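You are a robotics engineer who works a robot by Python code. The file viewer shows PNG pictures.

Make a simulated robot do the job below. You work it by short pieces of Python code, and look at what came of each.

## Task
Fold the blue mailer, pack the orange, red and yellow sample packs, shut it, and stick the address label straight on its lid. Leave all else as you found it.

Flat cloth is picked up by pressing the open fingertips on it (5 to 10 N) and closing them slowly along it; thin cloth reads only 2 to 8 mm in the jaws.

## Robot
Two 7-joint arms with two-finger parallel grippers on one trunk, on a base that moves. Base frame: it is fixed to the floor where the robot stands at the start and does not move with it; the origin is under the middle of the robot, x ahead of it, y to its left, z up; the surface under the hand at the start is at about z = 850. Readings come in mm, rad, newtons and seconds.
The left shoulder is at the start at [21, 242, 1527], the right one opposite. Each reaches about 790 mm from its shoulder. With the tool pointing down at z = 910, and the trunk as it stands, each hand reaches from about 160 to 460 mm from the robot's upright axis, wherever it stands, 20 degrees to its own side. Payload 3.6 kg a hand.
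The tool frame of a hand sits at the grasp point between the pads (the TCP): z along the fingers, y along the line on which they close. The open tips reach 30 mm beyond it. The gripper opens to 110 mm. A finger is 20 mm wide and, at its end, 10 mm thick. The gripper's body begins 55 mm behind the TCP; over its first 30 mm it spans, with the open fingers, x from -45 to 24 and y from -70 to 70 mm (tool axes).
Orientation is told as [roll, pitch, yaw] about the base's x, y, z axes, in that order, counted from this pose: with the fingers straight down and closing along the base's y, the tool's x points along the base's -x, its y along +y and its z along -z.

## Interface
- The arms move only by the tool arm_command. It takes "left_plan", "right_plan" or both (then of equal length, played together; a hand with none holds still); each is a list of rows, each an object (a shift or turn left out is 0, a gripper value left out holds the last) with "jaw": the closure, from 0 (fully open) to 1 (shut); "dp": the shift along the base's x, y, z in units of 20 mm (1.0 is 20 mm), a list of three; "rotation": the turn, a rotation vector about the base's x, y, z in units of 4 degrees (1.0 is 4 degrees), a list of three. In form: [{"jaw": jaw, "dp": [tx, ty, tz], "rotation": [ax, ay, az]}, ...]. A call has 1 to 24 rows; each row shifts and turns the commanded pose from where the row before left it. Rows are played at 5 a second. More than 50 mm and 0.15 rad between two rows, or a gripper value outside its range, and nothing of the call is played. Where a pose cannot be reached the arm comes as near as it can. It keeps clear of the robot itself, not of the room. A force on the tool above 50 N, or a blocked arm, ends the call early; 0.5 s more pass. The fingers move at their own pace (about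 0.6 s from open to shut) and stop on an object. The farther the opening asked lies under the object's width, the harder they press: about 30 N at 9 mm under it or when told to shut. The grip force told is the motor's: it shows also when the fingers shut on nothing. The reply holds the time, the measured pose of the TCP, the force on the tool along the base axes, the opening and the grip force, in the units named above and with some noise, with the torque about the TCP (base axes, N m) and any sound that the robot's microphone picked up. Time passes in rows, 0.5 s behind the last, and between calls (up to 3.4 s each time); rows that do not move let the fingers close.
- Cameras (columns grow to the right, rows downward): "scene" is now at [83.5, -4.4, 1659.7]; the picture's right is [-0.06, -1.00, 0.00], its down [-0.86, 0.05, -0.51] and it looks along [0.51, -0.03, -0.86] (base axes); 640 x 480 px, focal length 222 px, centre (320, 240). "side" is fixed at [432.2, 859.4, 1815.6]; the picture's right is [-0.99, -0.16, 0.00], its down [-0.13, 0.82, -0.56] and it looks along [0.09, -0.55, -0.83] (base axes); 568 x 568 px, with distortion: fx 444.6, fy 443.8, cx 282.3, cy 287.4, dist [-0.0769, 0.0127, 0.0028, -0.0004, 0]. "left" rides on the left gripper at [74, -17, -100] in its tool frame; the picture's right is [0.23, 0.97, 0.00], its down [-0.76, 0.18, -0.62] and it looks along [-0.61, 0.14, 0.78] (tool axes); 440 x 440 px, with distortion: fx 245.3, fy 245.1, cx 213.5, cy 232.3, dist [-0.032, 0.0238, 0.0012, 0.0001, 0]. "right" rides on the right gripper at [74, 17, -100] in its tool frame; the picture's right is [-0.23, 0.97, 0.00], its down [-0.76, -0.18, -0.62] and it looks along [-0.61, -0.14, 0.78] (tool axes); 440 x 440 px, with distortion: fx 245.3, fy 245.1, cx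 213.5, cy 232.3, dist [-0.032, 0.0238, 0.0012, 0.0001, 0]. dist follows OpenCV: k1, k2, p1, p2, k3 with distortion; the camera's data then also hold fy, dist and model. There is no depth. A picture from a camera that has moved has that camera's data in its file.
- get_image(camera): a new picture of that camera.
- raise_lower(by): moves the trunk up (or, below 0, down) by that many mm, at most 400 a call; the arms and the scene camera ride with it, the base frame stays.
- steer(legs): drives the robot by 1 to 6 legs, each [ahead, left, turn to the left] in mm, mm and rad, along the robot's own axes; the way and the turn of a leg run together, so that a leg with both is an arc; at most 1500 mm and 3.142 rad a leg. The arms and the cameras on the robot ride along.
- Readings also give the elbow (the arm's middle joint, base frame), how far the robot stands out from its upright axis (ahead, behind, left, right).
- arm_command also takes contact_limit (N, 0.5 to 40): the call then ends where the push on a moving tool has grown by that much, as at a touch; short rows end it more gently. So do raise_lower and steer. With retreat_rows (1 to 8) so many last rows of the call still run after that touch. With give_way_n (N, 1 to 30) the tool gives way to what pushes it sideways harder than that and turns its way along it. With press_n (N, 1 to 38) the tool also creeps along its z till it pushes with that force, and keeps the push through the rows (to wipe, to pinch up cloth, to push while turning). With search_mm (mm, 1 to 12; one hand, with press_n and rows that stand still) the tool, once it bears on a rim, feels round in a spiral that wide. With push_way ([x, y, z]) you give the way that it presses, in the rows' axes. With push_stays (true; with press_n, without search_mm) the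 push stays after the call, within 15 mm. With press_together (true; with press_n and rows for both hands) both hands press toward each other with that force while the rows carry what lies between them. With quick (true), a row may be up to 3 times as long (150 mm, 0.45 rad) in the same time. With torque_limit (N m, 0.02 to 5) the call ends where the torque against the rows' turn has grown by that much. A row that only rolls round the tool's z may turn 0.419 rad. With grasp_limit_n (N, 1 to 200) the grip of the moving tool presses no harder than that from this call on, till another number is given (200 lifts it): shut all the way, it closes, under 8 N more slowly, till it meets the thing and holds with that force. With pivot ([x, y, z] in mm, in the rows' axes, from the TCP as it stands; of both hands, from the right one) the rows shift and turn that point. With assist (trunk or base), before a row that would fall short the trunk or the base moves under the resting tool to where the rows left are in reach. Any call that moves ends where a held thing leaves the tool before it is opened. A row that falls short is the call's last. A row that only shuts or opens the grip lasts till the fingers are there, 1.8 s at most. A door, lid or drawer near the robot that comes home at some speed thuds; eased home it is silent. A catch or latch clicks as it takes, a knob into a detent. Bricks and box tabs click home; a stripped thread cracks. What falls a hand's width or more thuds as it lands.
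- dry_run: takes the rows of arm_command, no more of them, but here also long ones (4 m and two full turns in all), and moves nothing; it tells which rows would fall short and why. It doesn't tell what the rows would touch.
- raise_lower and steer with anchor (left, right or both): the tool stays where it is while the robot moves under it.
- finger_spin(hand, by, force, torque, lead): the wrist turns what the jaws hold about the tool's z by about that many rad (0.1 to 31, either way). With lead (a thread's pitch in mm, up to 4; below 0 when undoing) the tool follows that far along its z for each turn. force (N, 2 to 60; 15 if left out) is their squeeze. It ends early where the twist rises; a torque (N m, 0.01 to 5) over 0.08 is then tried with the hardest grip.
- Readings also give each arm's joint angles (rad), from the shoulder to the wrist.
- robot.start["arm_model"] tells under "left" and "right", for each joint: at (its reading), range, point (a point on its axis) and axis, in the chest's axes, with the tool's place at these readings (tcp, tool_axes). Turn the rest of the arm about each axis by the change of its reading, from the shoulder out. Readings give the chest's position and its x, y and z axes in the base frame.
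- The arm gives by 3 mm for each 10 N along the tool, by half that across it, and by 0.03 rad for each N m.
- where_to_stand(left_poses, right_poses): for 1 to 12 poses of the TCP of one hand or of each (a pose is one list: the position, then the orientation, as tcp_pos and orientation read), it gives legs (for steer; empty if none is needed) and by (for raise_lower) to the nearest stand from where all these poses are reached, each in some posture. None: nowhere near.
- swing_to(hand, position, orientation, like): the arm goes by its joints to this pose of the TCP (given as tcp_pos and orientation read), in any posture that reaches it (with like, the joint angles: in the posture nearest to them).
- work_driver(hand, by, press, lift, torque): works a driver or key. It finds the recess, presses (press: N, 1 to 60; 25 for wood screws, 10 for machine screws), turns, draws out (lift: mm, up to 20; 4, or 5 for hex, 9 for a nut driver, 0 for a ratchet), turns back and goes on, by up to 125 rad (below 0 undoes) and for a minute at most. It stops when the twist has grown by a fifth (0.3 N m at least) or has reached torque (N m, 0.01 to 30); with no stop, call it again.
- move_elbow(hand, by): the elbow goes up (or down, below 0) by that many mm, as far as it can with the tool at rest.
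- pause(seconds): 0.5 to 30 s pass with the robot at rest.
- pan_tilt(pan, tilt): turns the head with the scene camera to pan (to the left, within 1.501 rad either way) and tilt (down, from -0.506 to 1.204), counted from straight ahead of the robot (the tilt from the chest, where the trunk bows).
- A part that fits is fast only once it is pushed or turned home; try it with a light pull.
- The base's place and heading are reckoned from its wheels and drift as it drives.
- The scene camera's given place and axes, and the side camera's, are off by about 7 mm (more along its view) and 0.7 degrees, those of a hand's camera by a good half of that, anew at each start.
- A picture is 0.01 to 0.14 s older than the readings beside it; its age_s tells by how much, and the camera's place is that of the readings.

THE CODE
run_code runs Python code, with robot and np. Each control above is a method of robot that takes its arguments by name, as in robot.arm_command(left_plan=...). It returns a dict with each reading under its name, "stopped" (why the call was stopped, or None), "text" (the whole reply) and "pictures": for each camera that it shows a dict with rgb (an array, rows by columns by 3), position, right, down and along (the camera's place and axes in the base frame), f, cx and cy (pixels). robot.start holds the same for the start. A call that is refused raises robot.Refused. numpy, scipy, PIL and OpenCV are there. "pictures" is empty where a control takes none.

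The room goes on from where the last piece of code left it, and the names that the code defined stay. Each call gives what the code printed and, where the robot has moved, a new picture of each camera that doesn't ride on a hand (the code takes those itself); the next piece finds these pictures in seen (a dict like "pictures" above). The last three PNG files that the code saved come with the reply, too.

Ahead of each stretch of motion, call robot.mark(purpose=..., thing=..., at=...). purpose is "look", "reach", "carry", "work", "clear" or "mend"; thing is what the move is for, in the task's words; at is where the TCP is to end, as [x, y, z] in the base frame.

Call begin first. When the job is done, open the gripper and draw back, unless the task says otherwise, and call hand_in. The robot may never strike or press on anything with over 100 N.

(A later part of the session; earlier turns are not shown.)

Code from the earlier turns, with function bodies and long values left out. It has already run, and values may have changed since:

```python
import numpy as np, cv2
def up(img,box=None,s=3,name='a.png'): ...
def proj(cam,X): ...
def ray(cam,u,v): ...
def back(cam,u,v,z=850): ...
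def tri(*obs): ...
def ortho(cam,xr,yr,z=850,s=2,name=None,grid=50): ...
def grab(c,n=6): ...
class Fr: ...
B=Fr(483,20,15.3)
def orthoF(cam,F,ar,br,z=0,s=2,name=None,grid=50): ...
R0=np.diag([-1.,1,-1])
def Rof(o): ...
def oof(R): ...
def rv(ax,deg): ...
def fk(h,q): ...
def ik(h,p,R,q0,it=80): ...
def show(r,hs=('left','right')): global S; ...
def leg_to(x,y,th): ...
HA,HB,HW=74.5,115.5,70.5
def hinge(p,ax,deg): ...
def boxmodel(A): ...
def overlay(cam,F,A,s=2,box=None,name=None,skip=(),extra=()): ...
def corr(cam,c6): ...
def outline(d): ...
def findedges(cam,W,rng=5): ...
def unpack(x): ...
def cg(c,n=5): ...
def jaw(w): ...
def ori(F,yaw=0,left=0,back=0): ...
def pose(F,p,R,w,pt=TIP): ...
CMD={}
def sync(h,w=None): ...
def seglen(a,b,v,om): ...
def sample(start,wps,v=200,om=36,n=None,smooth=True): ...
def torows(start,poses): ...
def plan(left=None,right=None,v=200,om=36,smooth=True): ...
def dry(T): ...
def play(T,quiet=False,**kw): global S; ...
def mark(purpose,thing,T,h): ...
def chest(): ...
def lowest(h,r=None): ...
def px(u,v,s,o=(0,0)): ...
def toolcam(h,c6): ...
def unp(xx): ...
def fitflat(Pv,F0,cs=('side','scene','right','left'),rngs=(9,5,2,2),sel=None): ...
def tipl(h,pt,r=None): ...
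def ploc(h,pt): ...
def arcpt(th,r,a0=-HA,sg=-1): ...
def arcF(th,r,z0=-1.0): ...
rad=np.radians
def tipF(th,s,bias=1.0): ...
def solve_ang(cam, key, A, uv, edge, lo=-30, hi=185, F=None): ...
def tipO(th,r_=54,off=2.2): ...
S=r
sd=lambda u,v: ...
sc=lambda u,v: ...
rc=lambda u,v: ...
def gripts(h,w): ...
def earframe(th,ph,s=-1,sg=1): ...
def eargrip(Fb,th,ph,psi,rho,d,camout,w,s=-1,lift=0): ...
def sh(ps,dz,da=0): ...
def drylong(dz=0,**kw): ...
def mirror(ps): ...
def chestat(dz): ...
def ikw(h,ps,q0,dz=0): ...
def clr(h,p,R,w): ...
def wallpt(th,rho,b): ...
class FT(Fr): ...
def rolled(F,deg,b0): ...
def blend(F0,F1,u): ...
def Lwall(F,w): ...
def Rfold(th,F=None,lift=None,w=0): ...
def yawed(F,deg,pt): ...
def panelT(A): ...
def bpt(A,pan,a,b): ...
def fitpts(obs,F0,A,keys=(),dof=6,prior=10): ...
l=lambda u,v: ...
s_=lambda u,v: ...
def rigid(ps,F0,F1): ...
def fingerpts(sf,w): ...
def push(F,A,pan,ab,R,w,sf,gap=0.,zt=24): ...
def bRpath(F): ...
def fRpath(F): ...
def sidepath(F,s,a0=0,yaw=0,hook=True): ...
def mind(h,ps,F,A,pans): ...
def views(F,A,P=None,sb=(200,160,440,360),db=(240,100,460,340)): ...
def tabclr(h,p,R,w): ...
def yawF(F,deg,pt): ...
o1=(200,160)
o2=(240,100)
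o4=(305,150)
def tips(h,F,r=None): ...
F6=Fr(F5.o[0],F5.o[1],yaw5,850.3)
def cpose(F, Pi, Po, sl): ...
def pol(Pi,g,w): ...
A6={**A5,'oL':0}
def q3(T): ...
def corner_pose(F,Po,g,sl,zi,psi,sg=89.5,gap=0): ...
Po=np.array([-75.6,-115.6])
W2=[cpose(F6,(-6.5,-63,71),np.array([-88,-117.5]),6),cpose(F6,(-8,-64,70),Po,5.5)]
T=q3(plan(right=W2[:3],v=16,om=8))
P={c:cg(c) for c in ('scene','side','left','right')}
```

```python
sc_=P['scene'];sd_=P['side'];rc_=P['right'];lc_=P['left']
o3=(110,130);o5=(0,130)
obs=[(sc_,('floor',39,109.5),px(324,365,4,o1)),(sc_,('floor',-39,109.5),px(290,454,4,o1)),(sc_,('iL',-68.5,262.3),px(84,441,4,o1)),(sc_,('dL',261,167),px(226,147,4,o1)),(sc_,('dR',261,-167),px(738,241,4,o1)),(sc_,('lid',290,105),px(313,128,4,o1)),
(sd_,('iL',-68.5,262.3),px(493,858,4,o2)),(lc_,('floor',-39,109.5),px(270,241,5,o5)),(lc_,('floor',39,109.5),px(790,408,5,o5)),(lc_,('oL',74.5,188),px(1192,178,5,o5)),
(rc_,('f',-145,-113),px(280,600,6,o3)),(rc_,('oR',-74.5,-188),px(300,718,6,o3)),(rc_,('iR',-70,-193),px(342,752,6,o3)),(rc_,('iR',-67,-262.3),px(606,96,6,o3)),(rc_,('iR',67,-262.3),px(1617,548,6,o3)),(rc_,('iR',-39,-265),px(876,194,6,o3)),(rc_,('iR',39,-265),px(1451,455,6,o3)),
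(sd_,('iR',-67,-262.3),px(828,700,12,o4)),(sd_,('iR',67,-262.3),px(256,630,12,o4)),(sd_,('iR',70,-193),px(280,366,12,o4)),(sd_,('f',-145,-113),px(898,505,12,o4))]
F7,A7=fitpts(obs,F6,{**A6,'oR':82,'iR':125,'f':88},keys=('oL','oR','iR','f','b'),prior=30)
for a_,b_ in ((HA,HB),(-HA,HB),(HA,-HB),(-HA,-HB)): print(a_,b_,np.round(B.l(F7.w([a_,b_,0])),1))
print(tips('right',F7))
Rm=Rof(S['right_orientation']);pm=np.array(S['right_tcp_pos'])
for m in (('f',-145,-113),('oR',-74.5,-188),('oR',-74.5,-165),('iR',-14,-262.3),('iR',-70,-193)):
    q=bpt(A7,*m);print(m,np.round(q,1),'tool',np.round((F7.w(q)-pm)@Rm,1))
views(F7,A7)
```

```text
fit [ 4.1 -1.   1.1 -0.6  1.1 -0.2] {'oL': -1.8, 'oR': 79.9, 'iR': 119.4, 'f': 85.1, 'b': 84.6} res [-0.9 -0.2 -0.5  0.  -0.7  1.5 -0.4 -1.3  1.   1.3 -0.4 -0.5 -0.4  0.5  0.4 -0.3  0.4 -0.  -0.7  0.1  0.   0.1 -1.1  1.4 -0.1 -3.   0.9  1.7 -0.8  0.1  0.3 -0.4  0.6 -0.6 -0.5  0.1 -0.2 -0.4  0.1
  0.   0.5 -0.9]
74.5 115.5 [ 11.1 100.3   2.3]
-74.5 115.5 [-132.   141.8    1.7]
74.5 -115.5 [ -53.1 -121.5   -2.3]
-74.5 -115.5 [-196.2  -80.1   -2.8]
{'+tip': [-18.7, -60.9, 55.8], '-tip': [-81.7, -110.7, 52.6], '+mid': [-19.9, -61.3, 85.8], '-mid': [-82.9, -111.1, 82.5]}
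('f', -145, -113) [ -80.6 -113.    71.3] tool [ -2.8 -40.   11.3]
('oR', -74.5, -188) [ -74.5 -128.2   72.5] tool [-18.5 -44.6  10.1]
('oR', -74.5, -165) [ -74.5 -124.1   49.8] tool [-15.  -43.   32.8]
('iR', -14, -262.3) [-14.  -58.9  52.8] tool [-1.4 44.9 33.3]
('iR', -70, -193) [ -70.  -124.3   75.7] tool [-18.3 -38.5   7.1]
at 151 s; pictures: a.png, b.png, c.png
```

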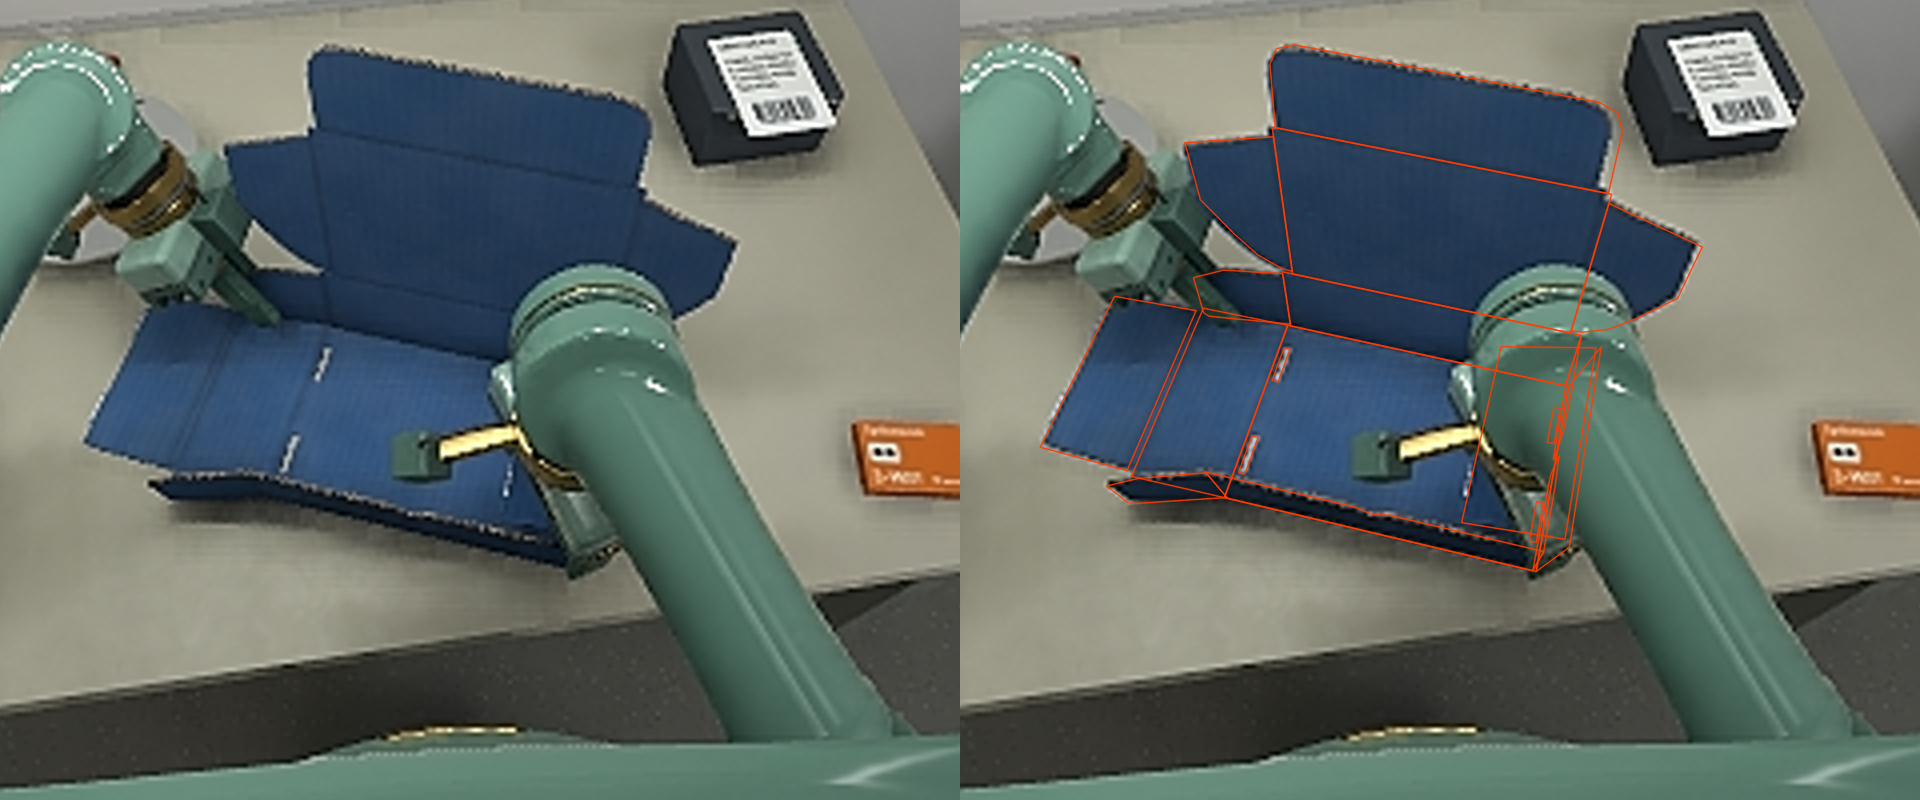

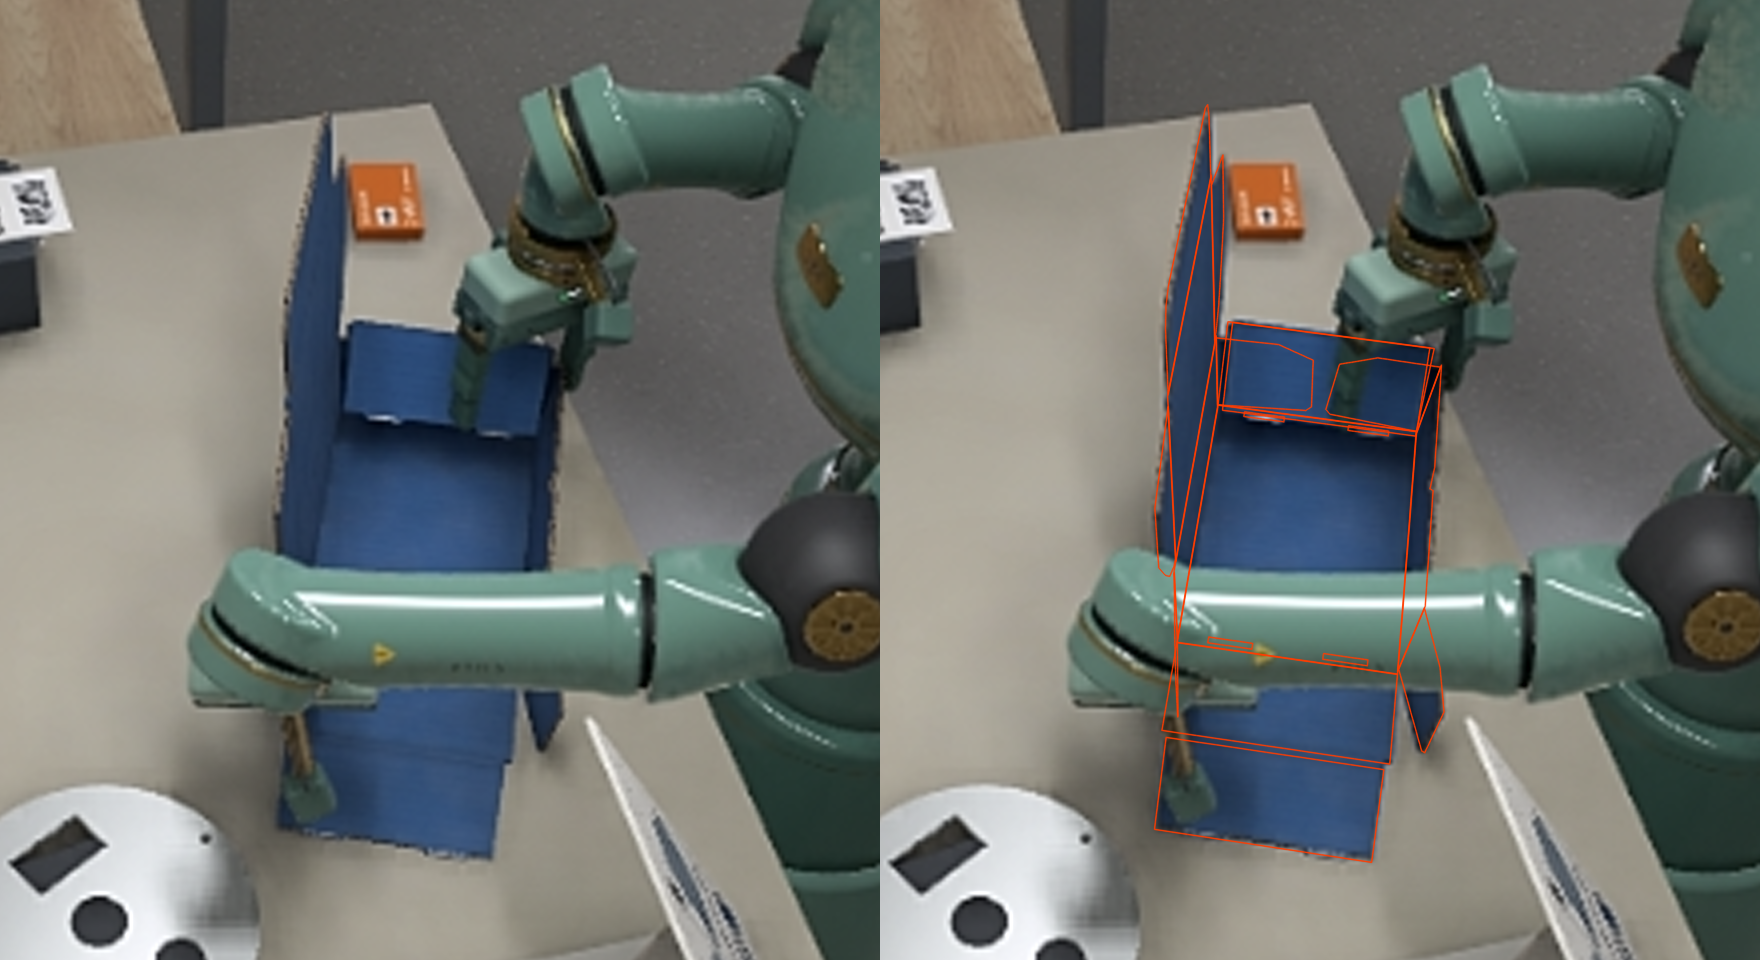

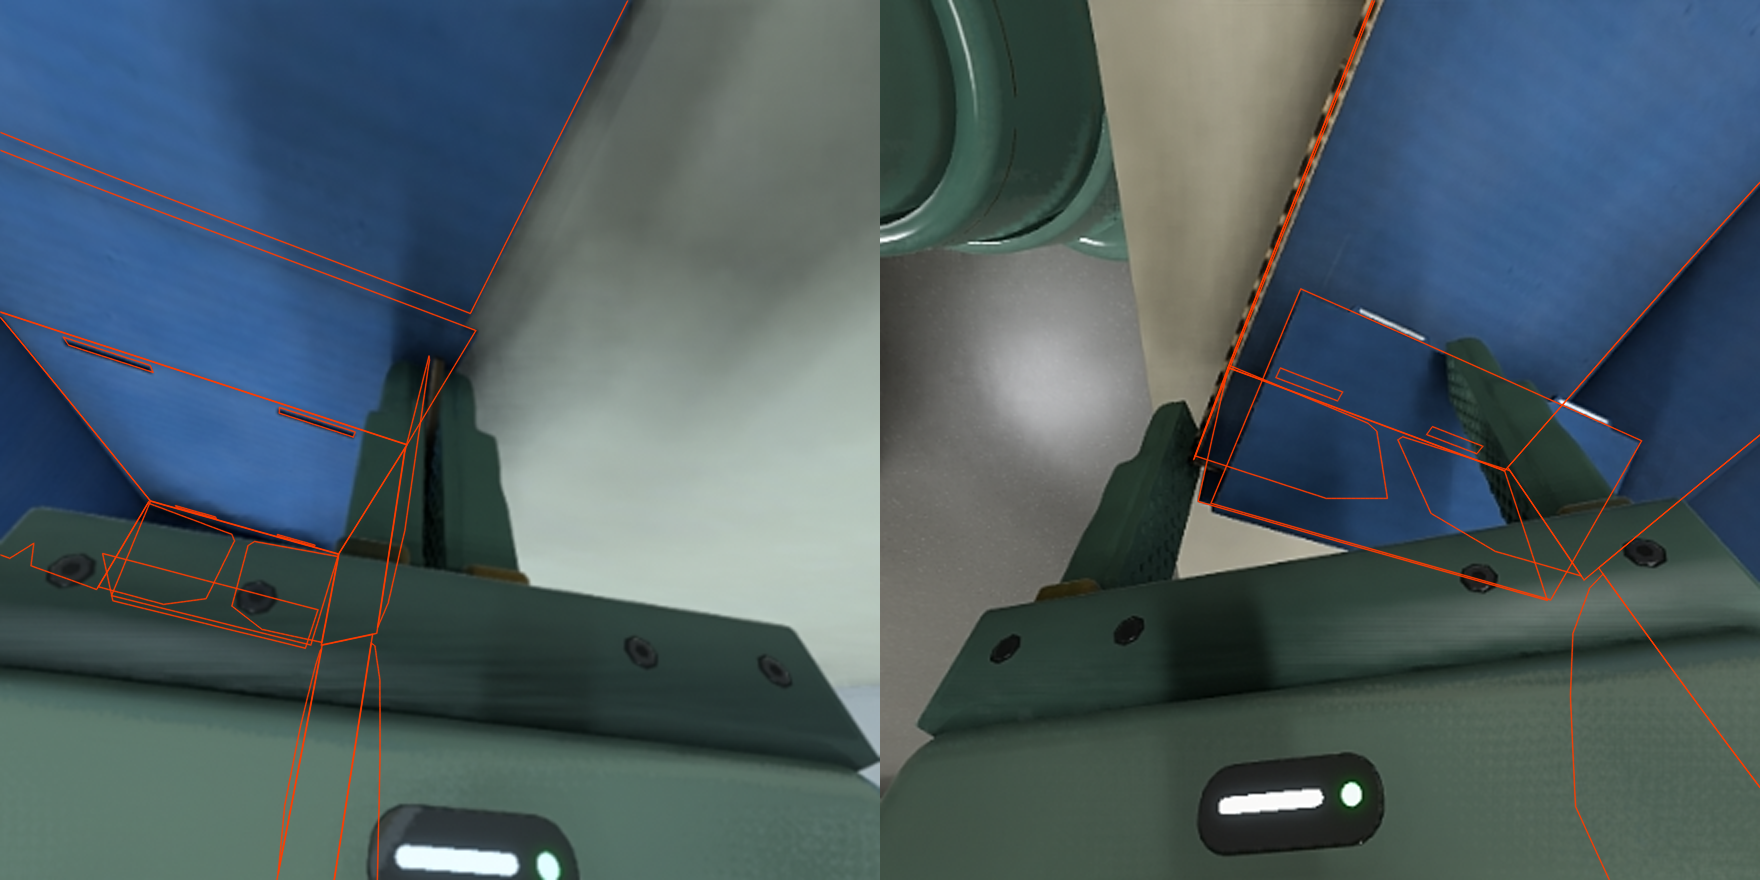

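```python
yaw7=np.degrees(np.arctan2(F7.R[1,0],F7.R[0,0]))
# keep the fitted frame as it matches the hand camera at the right wall
def Rg(F,g,sl): return F.R@rv([0,0,1],-g)@rv([1,0,0],sl)@R0
Rc_=CMD['right'][1];pc_=CMD['right'][0];wc_=CMD['right'][2]
Pc=F7.l(pc_+Rc_@[-10,wc_/2,30]);Pm=F7.l(pm+Rm@[-10,S['right_opening']/2,30]);print('corner cmd',np.round(Pc,1),'meas',np.round(Pm,1),'rpy',np.round(np.degrees(oof(F7.R.T@Rc_)),1))
def piv(Pc,g,sl,w): R=Rg(F7,g,sl);return (F7.w(Pc)-R@[-10,w/2,30],R,w)
W3=[piv(Pc+[0,0.7,-0.7],52,3,91),piv(Pc+[0,1,-1.5],45,3,96),piv(Pc+[0,1,-2],35,3,96),piv(Pc+[0,1,-2.3],24,3,86)]
for p in W3: print(np.round(F7.l(p[0]),1),p[2],mind('right',p,F7,A7,['oR','iR','f']))
def pinch_pose(F,s,g,sl,sg,psi,r_,a_,sq=0):
    # s=-1 right wall; inner finger's tip corner on the inner wall at r_, outer finger against the outer wall
    n='L' if s>0 else 'R';sf=-s;R=rv([0,0,1],s*g)@rv([1,0,0],-s*sl)@R0;Ts=panelT({'o'+n:sg,'i'+n:psi})
    c=(Ts['i'+n]@[a_,s*(193+r_),0,1])[:3];To=Ts['o'+n];poly=boxmodel({})['o'+n][:,:2].astype(np.float32)
    for w in np.arange(110,3,-0.25):
        p=c-R@[-10,sf*w/2,30];L=(fingerpts(-sf,w)@R.T+p-To[:3,3])@To[:3,:3]
        ins=np.array([cv2.pointPolygonTest(poly,(float(q[0]),float(q[1])),True)>-1.5 for q in L])
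        if ins.any() and L[ins,2].max()>0: return (F.w(p),F.R@R,float(w-sq))
W4=[pinch_pose(F7,-1,g,sl,sg,al+180-sg,r_,-14) for g,sl,sg,al,r_ in ((22,3,83,24,55),(17,3,86,32,52),(11,2,89,45,50),(5,1,90,60,49),(0,0,90,74,48),(0,0,90,84,48))]
for p in W4: print(np.round(F7.l(p[0]),1),p[2],np.round(F7.l(p[0]+p[1]@[-10,p[2]/2,30]),1))
print(drylong(right=W3+W4))
```

```text
corner cmd [-12.2 -70.4  60. ] meas [-12.5 -68.7  56. ] rpy [  3.1  -0.8 -52.1]
[-55.4 -90.8  86.9] 91 {'oR': 9.3, 'iR': 1.5, 'f': 10.4}
[-54.3 -97.3  86. ] 96 {'oR': 10.6, 'iR': 0.8, 'f': 16.9}
[ -48.8 -104.2   85.5] 96 {'oR': 12.6, 'iR': 0.3, 'f': 23.7}
[ -39.4 -106.    85.4] 86 {'oR': 11.4, 'iR': 0.0, 'f': 29.5}
[-36.4 -98.5  82.9] 67.25 [-14.  -69.6  54.7]
[-32.3 -97.4  77.8] 57.0 [-14.  -71.6  49.4]
[-28.4 -97.6  70.1] 45.75 [-14. -76.  41.]
[ -25.5 -101.4   62.7] 33.25 [-14.  -85.2  33. ]
[ -24.  -106.4   58.5] 20.25 [-14.  -96.3  28.5]
[ -24.  -110.4   56.2] 12.0 [ -14.  -104.4   26.2]
every row is in reach
at 151 s; pictures: scene, side
```

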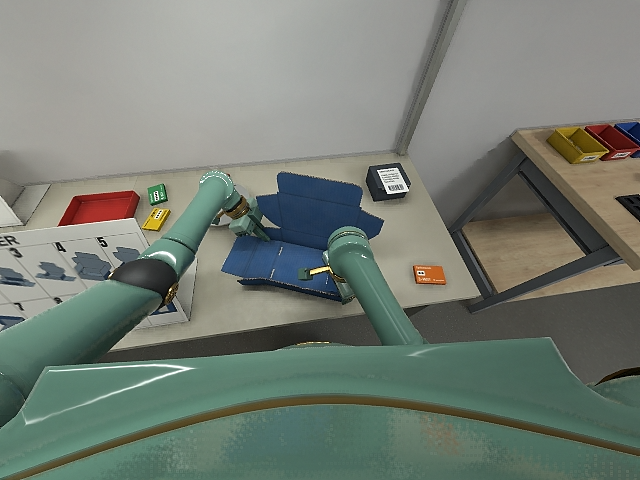

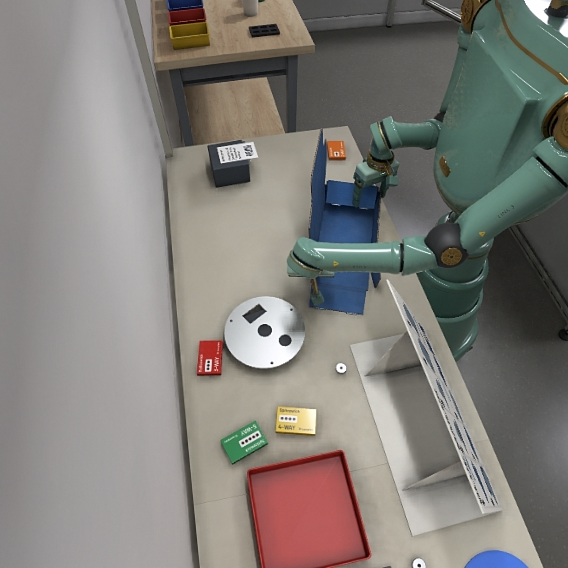

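```python
W3=[piv(Pc+[0,0.7,-0.7],51,3,88),piv(Pc+[0,1,-1.5],44,3,92),piv(Pc+[0,1,-2],35,3,89),piv(Pc+[0,1,-2.3],24,3,74)]
T=q3(plan(right=W3,v=40,om=18))
print([(round(p[2]),mind('right',p,F7,A7,['oR'])['oR']) for p in T['right']])
mark('mend','blue mailer: get behind the right outer wall',T,'right')
r=play(T,contact_limit=12)
P={c:cg(c) for c in ('scene','side','left','right')}
print(tips('right',F7))
views(F7,A7)
```

```text
[(88, 5.9), (88, 4.3), (92, 7.5), (92, 7.0), (92, 8.3), (86, 3.2), (81, 2.0), (74, 0.0), (74, 0.5)]
t 152.7 stopped None
left B [ 25.6 157.2  35. ] rpy [ -6.2 -27.2 -98.8] F [ 0.1 -0.3  4.2] M [-0.09  0.04  0.05] open 2.6 11.8 elb [-221.  287.  267.] q [ 0.69  0.16 -0.42  0.87  1.44 -1.87 -0.99]
right B [-155.   -77.8   79.7] rpy [  3.6   0.2 -39.8] F [-0.7 -0.4  1.2] M [ 0.01 -0.03  0.05] open 74.6 0.3 elb [-386. -248.  186.] q [ 0.1   0.1  -0.6   1.98  1.1  -2.46  2.3 ]
  > right joints allow a turn about the tool's z of: [0.524, -5.585]
  > stops so far: 2, the hardest at 51 N
  right meas-cmd [ 1.8 -0.2 -3.6] [-0.4  0.3  0.4]
{'+tip': [-19.8, -65.0, 53.7], '-tip': [-49.6, -133.2, 50.5], '+mid': [-20.3, -66.1, 83.7], '-mid': [-50.1, -134.4, 80.5]}
at 153 s; pictures: scene, side, a.png, b.png, c.png
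```

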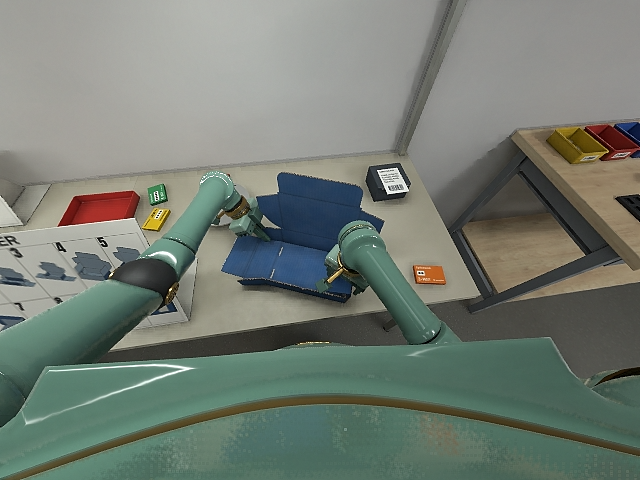

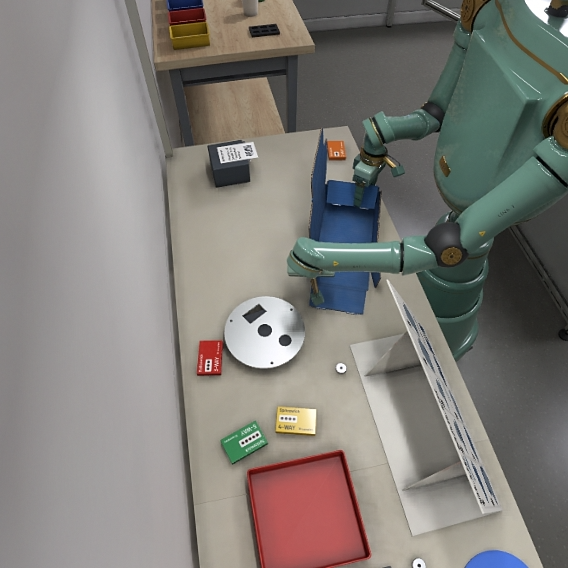

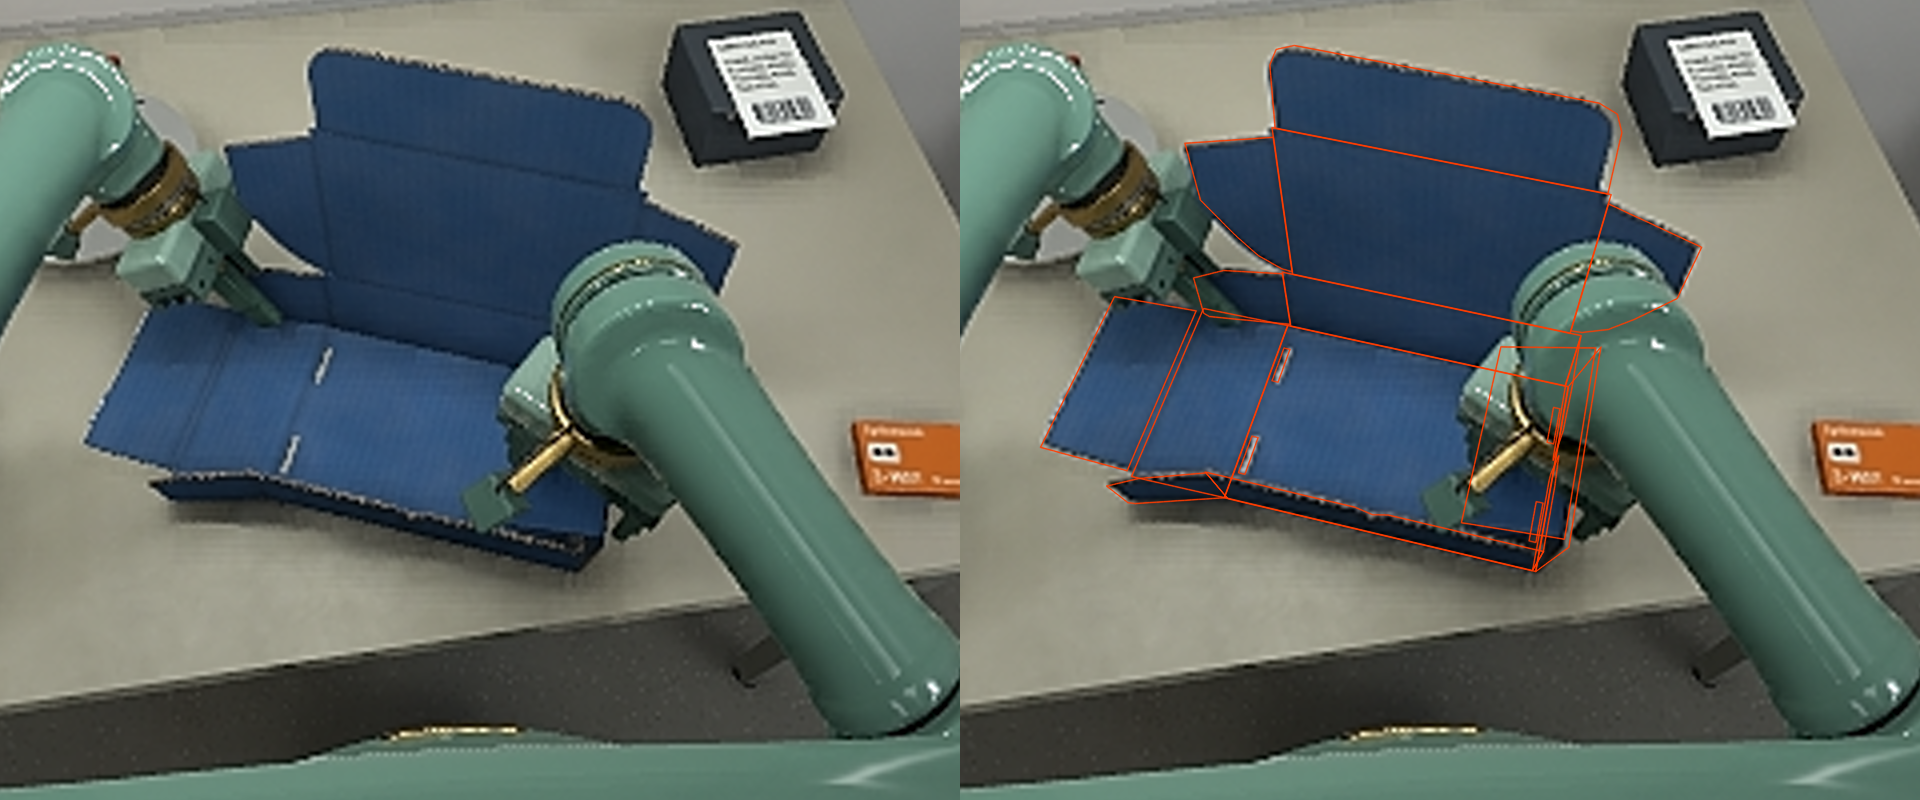

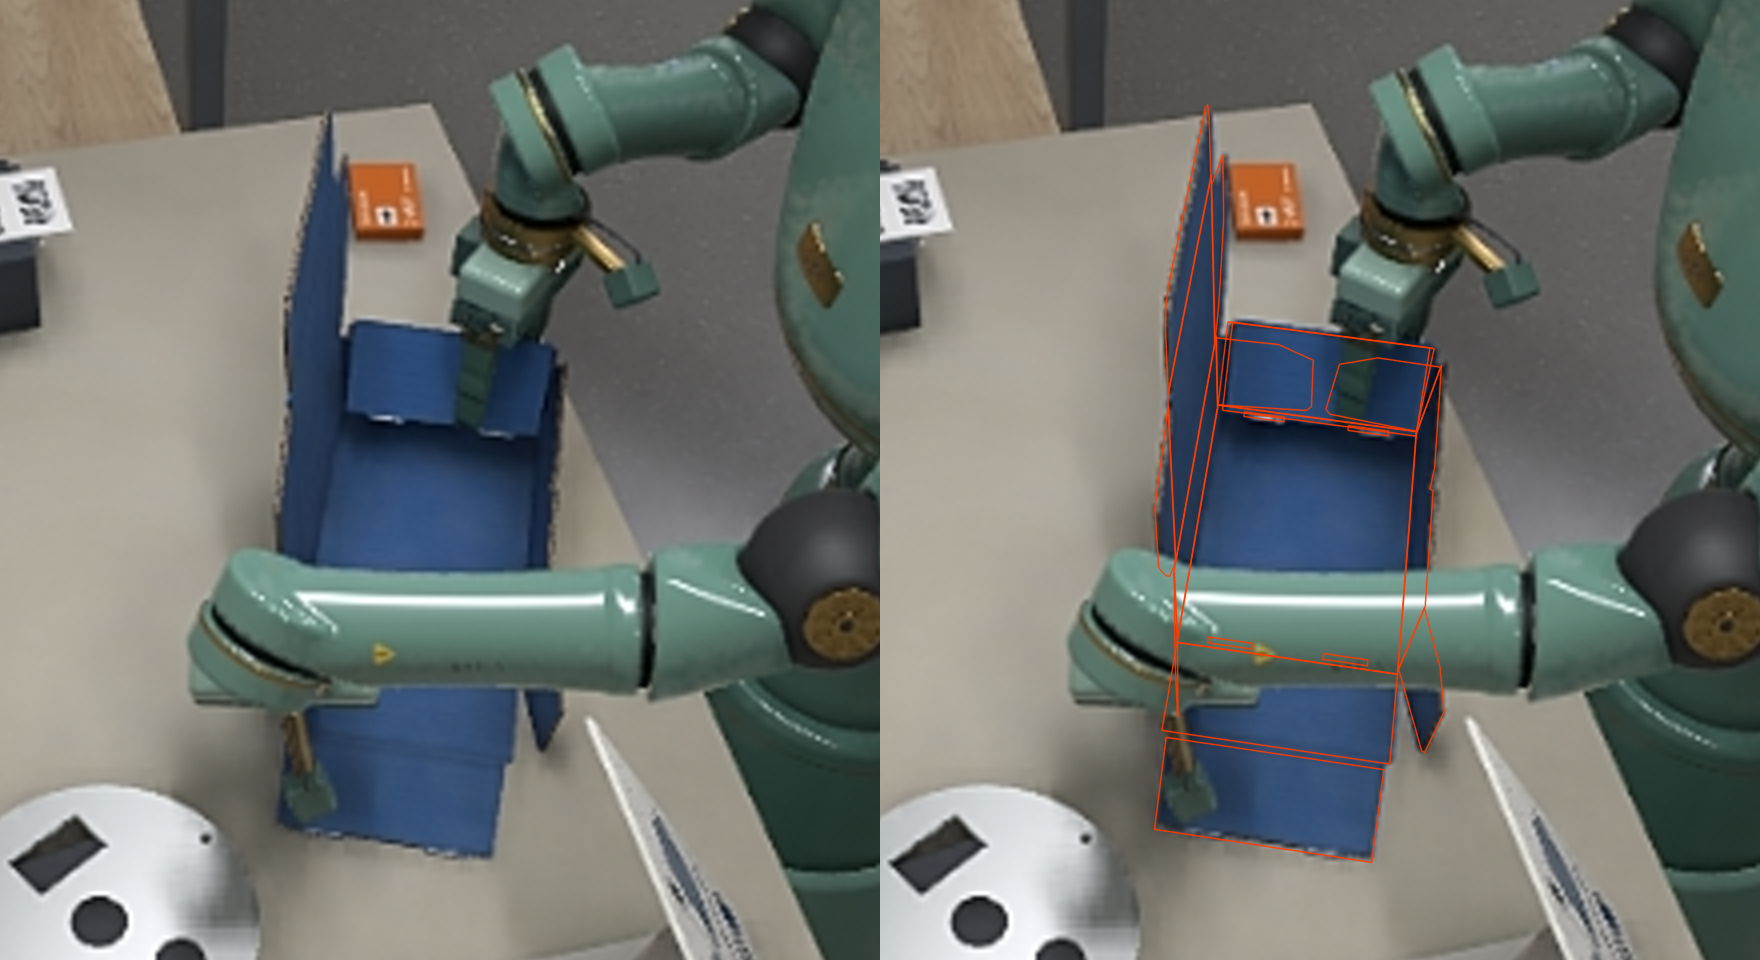

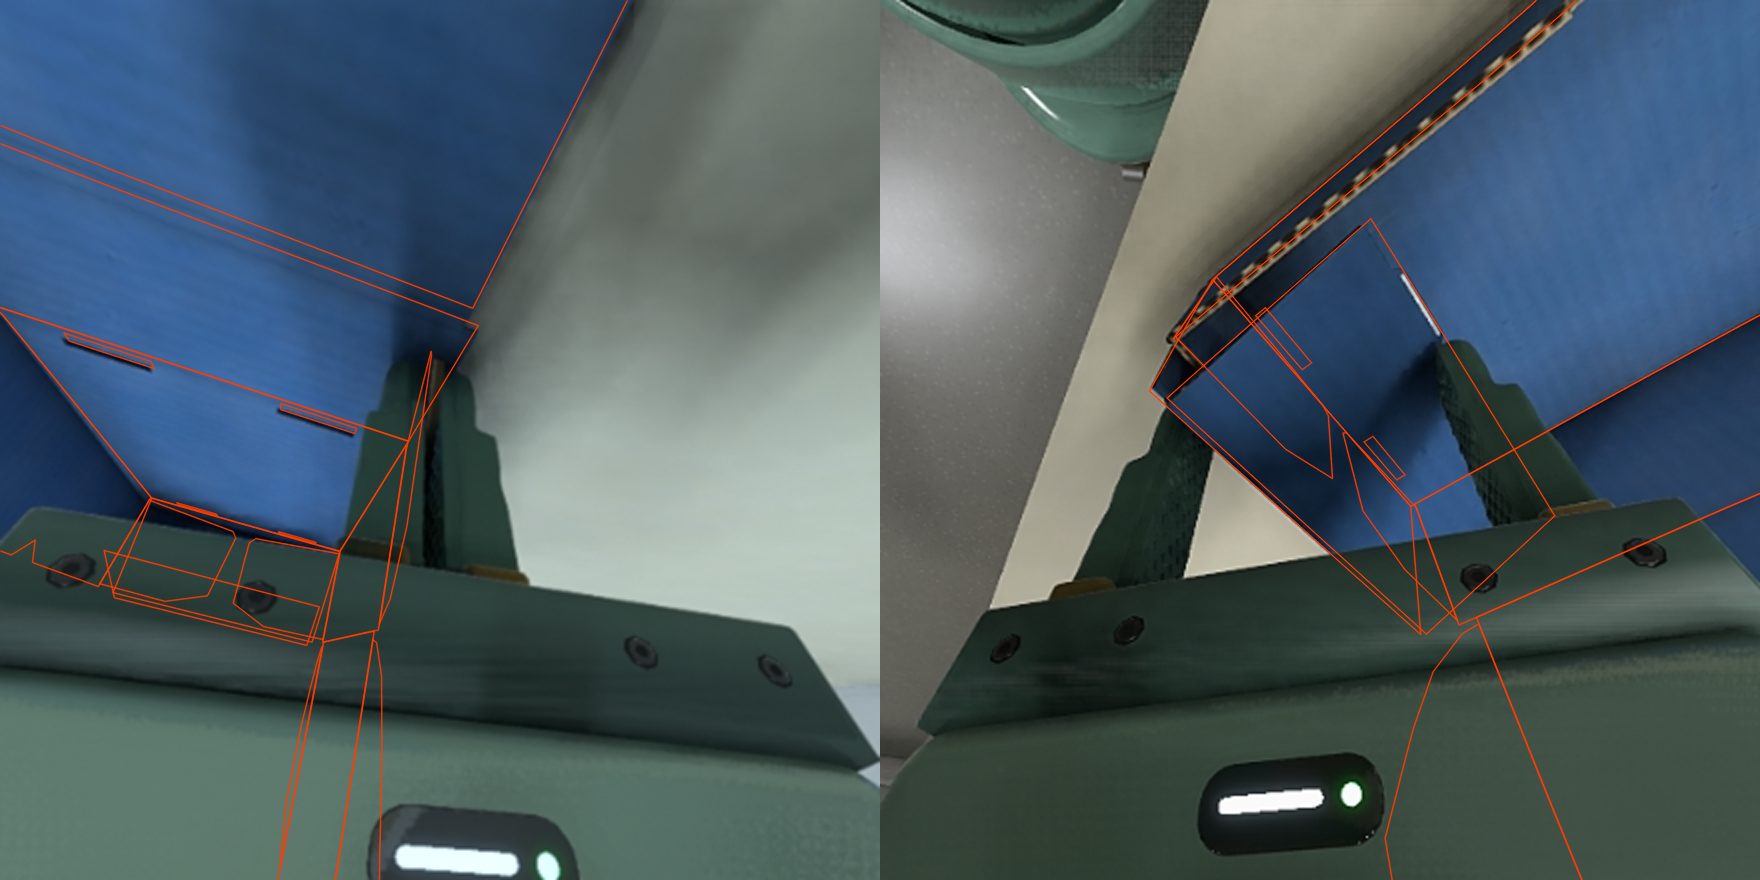

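```python
def off(p,F,d): return (p[0]+F.R@np.array(d,float),p[1],p[2])
W4=[off(pinch_pose(F7,-1,g,sl,sg,al+180-sg,r_,-14),F7,d) for g,sl,sg,al,r_,d in ((22,3,84,24,55,(-1,0,3)),(17,3,87.5,32,52,(-1,0,3)),(11,2,90,44,50,(-1,0,3)),(5,1,90,60,49,(-1,0,2)),(0,0,90,74,48,(0,0,2)),(0,0,90,84,48,(0,0,2)))]
T=q3(plan(right=W4[:4],v=16,om=10))
print([round(p[2]) for p in T['right']])
mark('work','blue mailer: roll the right inner wall down',T,'right')
r=play(T,contact_limit=12)
P={c:cg(c) for c in ('scene','side','left','right')}
print(tips('right',F7))
views(F7,{**A7,'oR':90,'iR':150})
```

```text
[71, 65, 61, 57, 54, 51, 47, 43, 39, 33, 33]
t 155.1 stopped stopped in row 9 (right hand): the force on the tool changed by as much as was asked; the commanded pose now lies on the row's line, as far along as the tool got
left B [ 26.3 157.8  33.6] rpy [ -6.1 -27.  -98.6] F [1.1 1.5 1.4] M [ 0.04 -0.04  0.06] open 2.6 11.5 elb [-219.  285.  267.] q [ 0.69  0.16 -0.42  0.87  1.44 -1.87 -0.99]
right B [-148.1  -76.1   68.3] rpy [  1.9  -0.2 -25.4] F [-0.5 -1.3  0.6] M [ 0.02 -0.01  0.14] open 40.0 3.6 elb [-365. -264.  189.] q [ 0.17  0.15 -0.66  1.9   1.12 -2.39  2.07]
  > right joints allow a turn about the tool's z of: [0.873, -5.411]
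  > stops so far: 2, the hardest at 51 N
  > stopped in row 9 (right hand): the force on the tool changed by as much as was asked; the commanded pose now lies on the row's line, as far along as the tool got
  right meas-cmd [0. 0. 0.] [0. 0. 0.]
{'+tip': [-25.8, -76.8, 40.9], '-tip': [-32.2, -116.3, 40.3], '+mid': [-25.9, -77.2, 70.9], '-mid': [-32.3, -116.7, 70.3]}
at 155 s; pictures: scene, side, a.png, b.png, c.png
```

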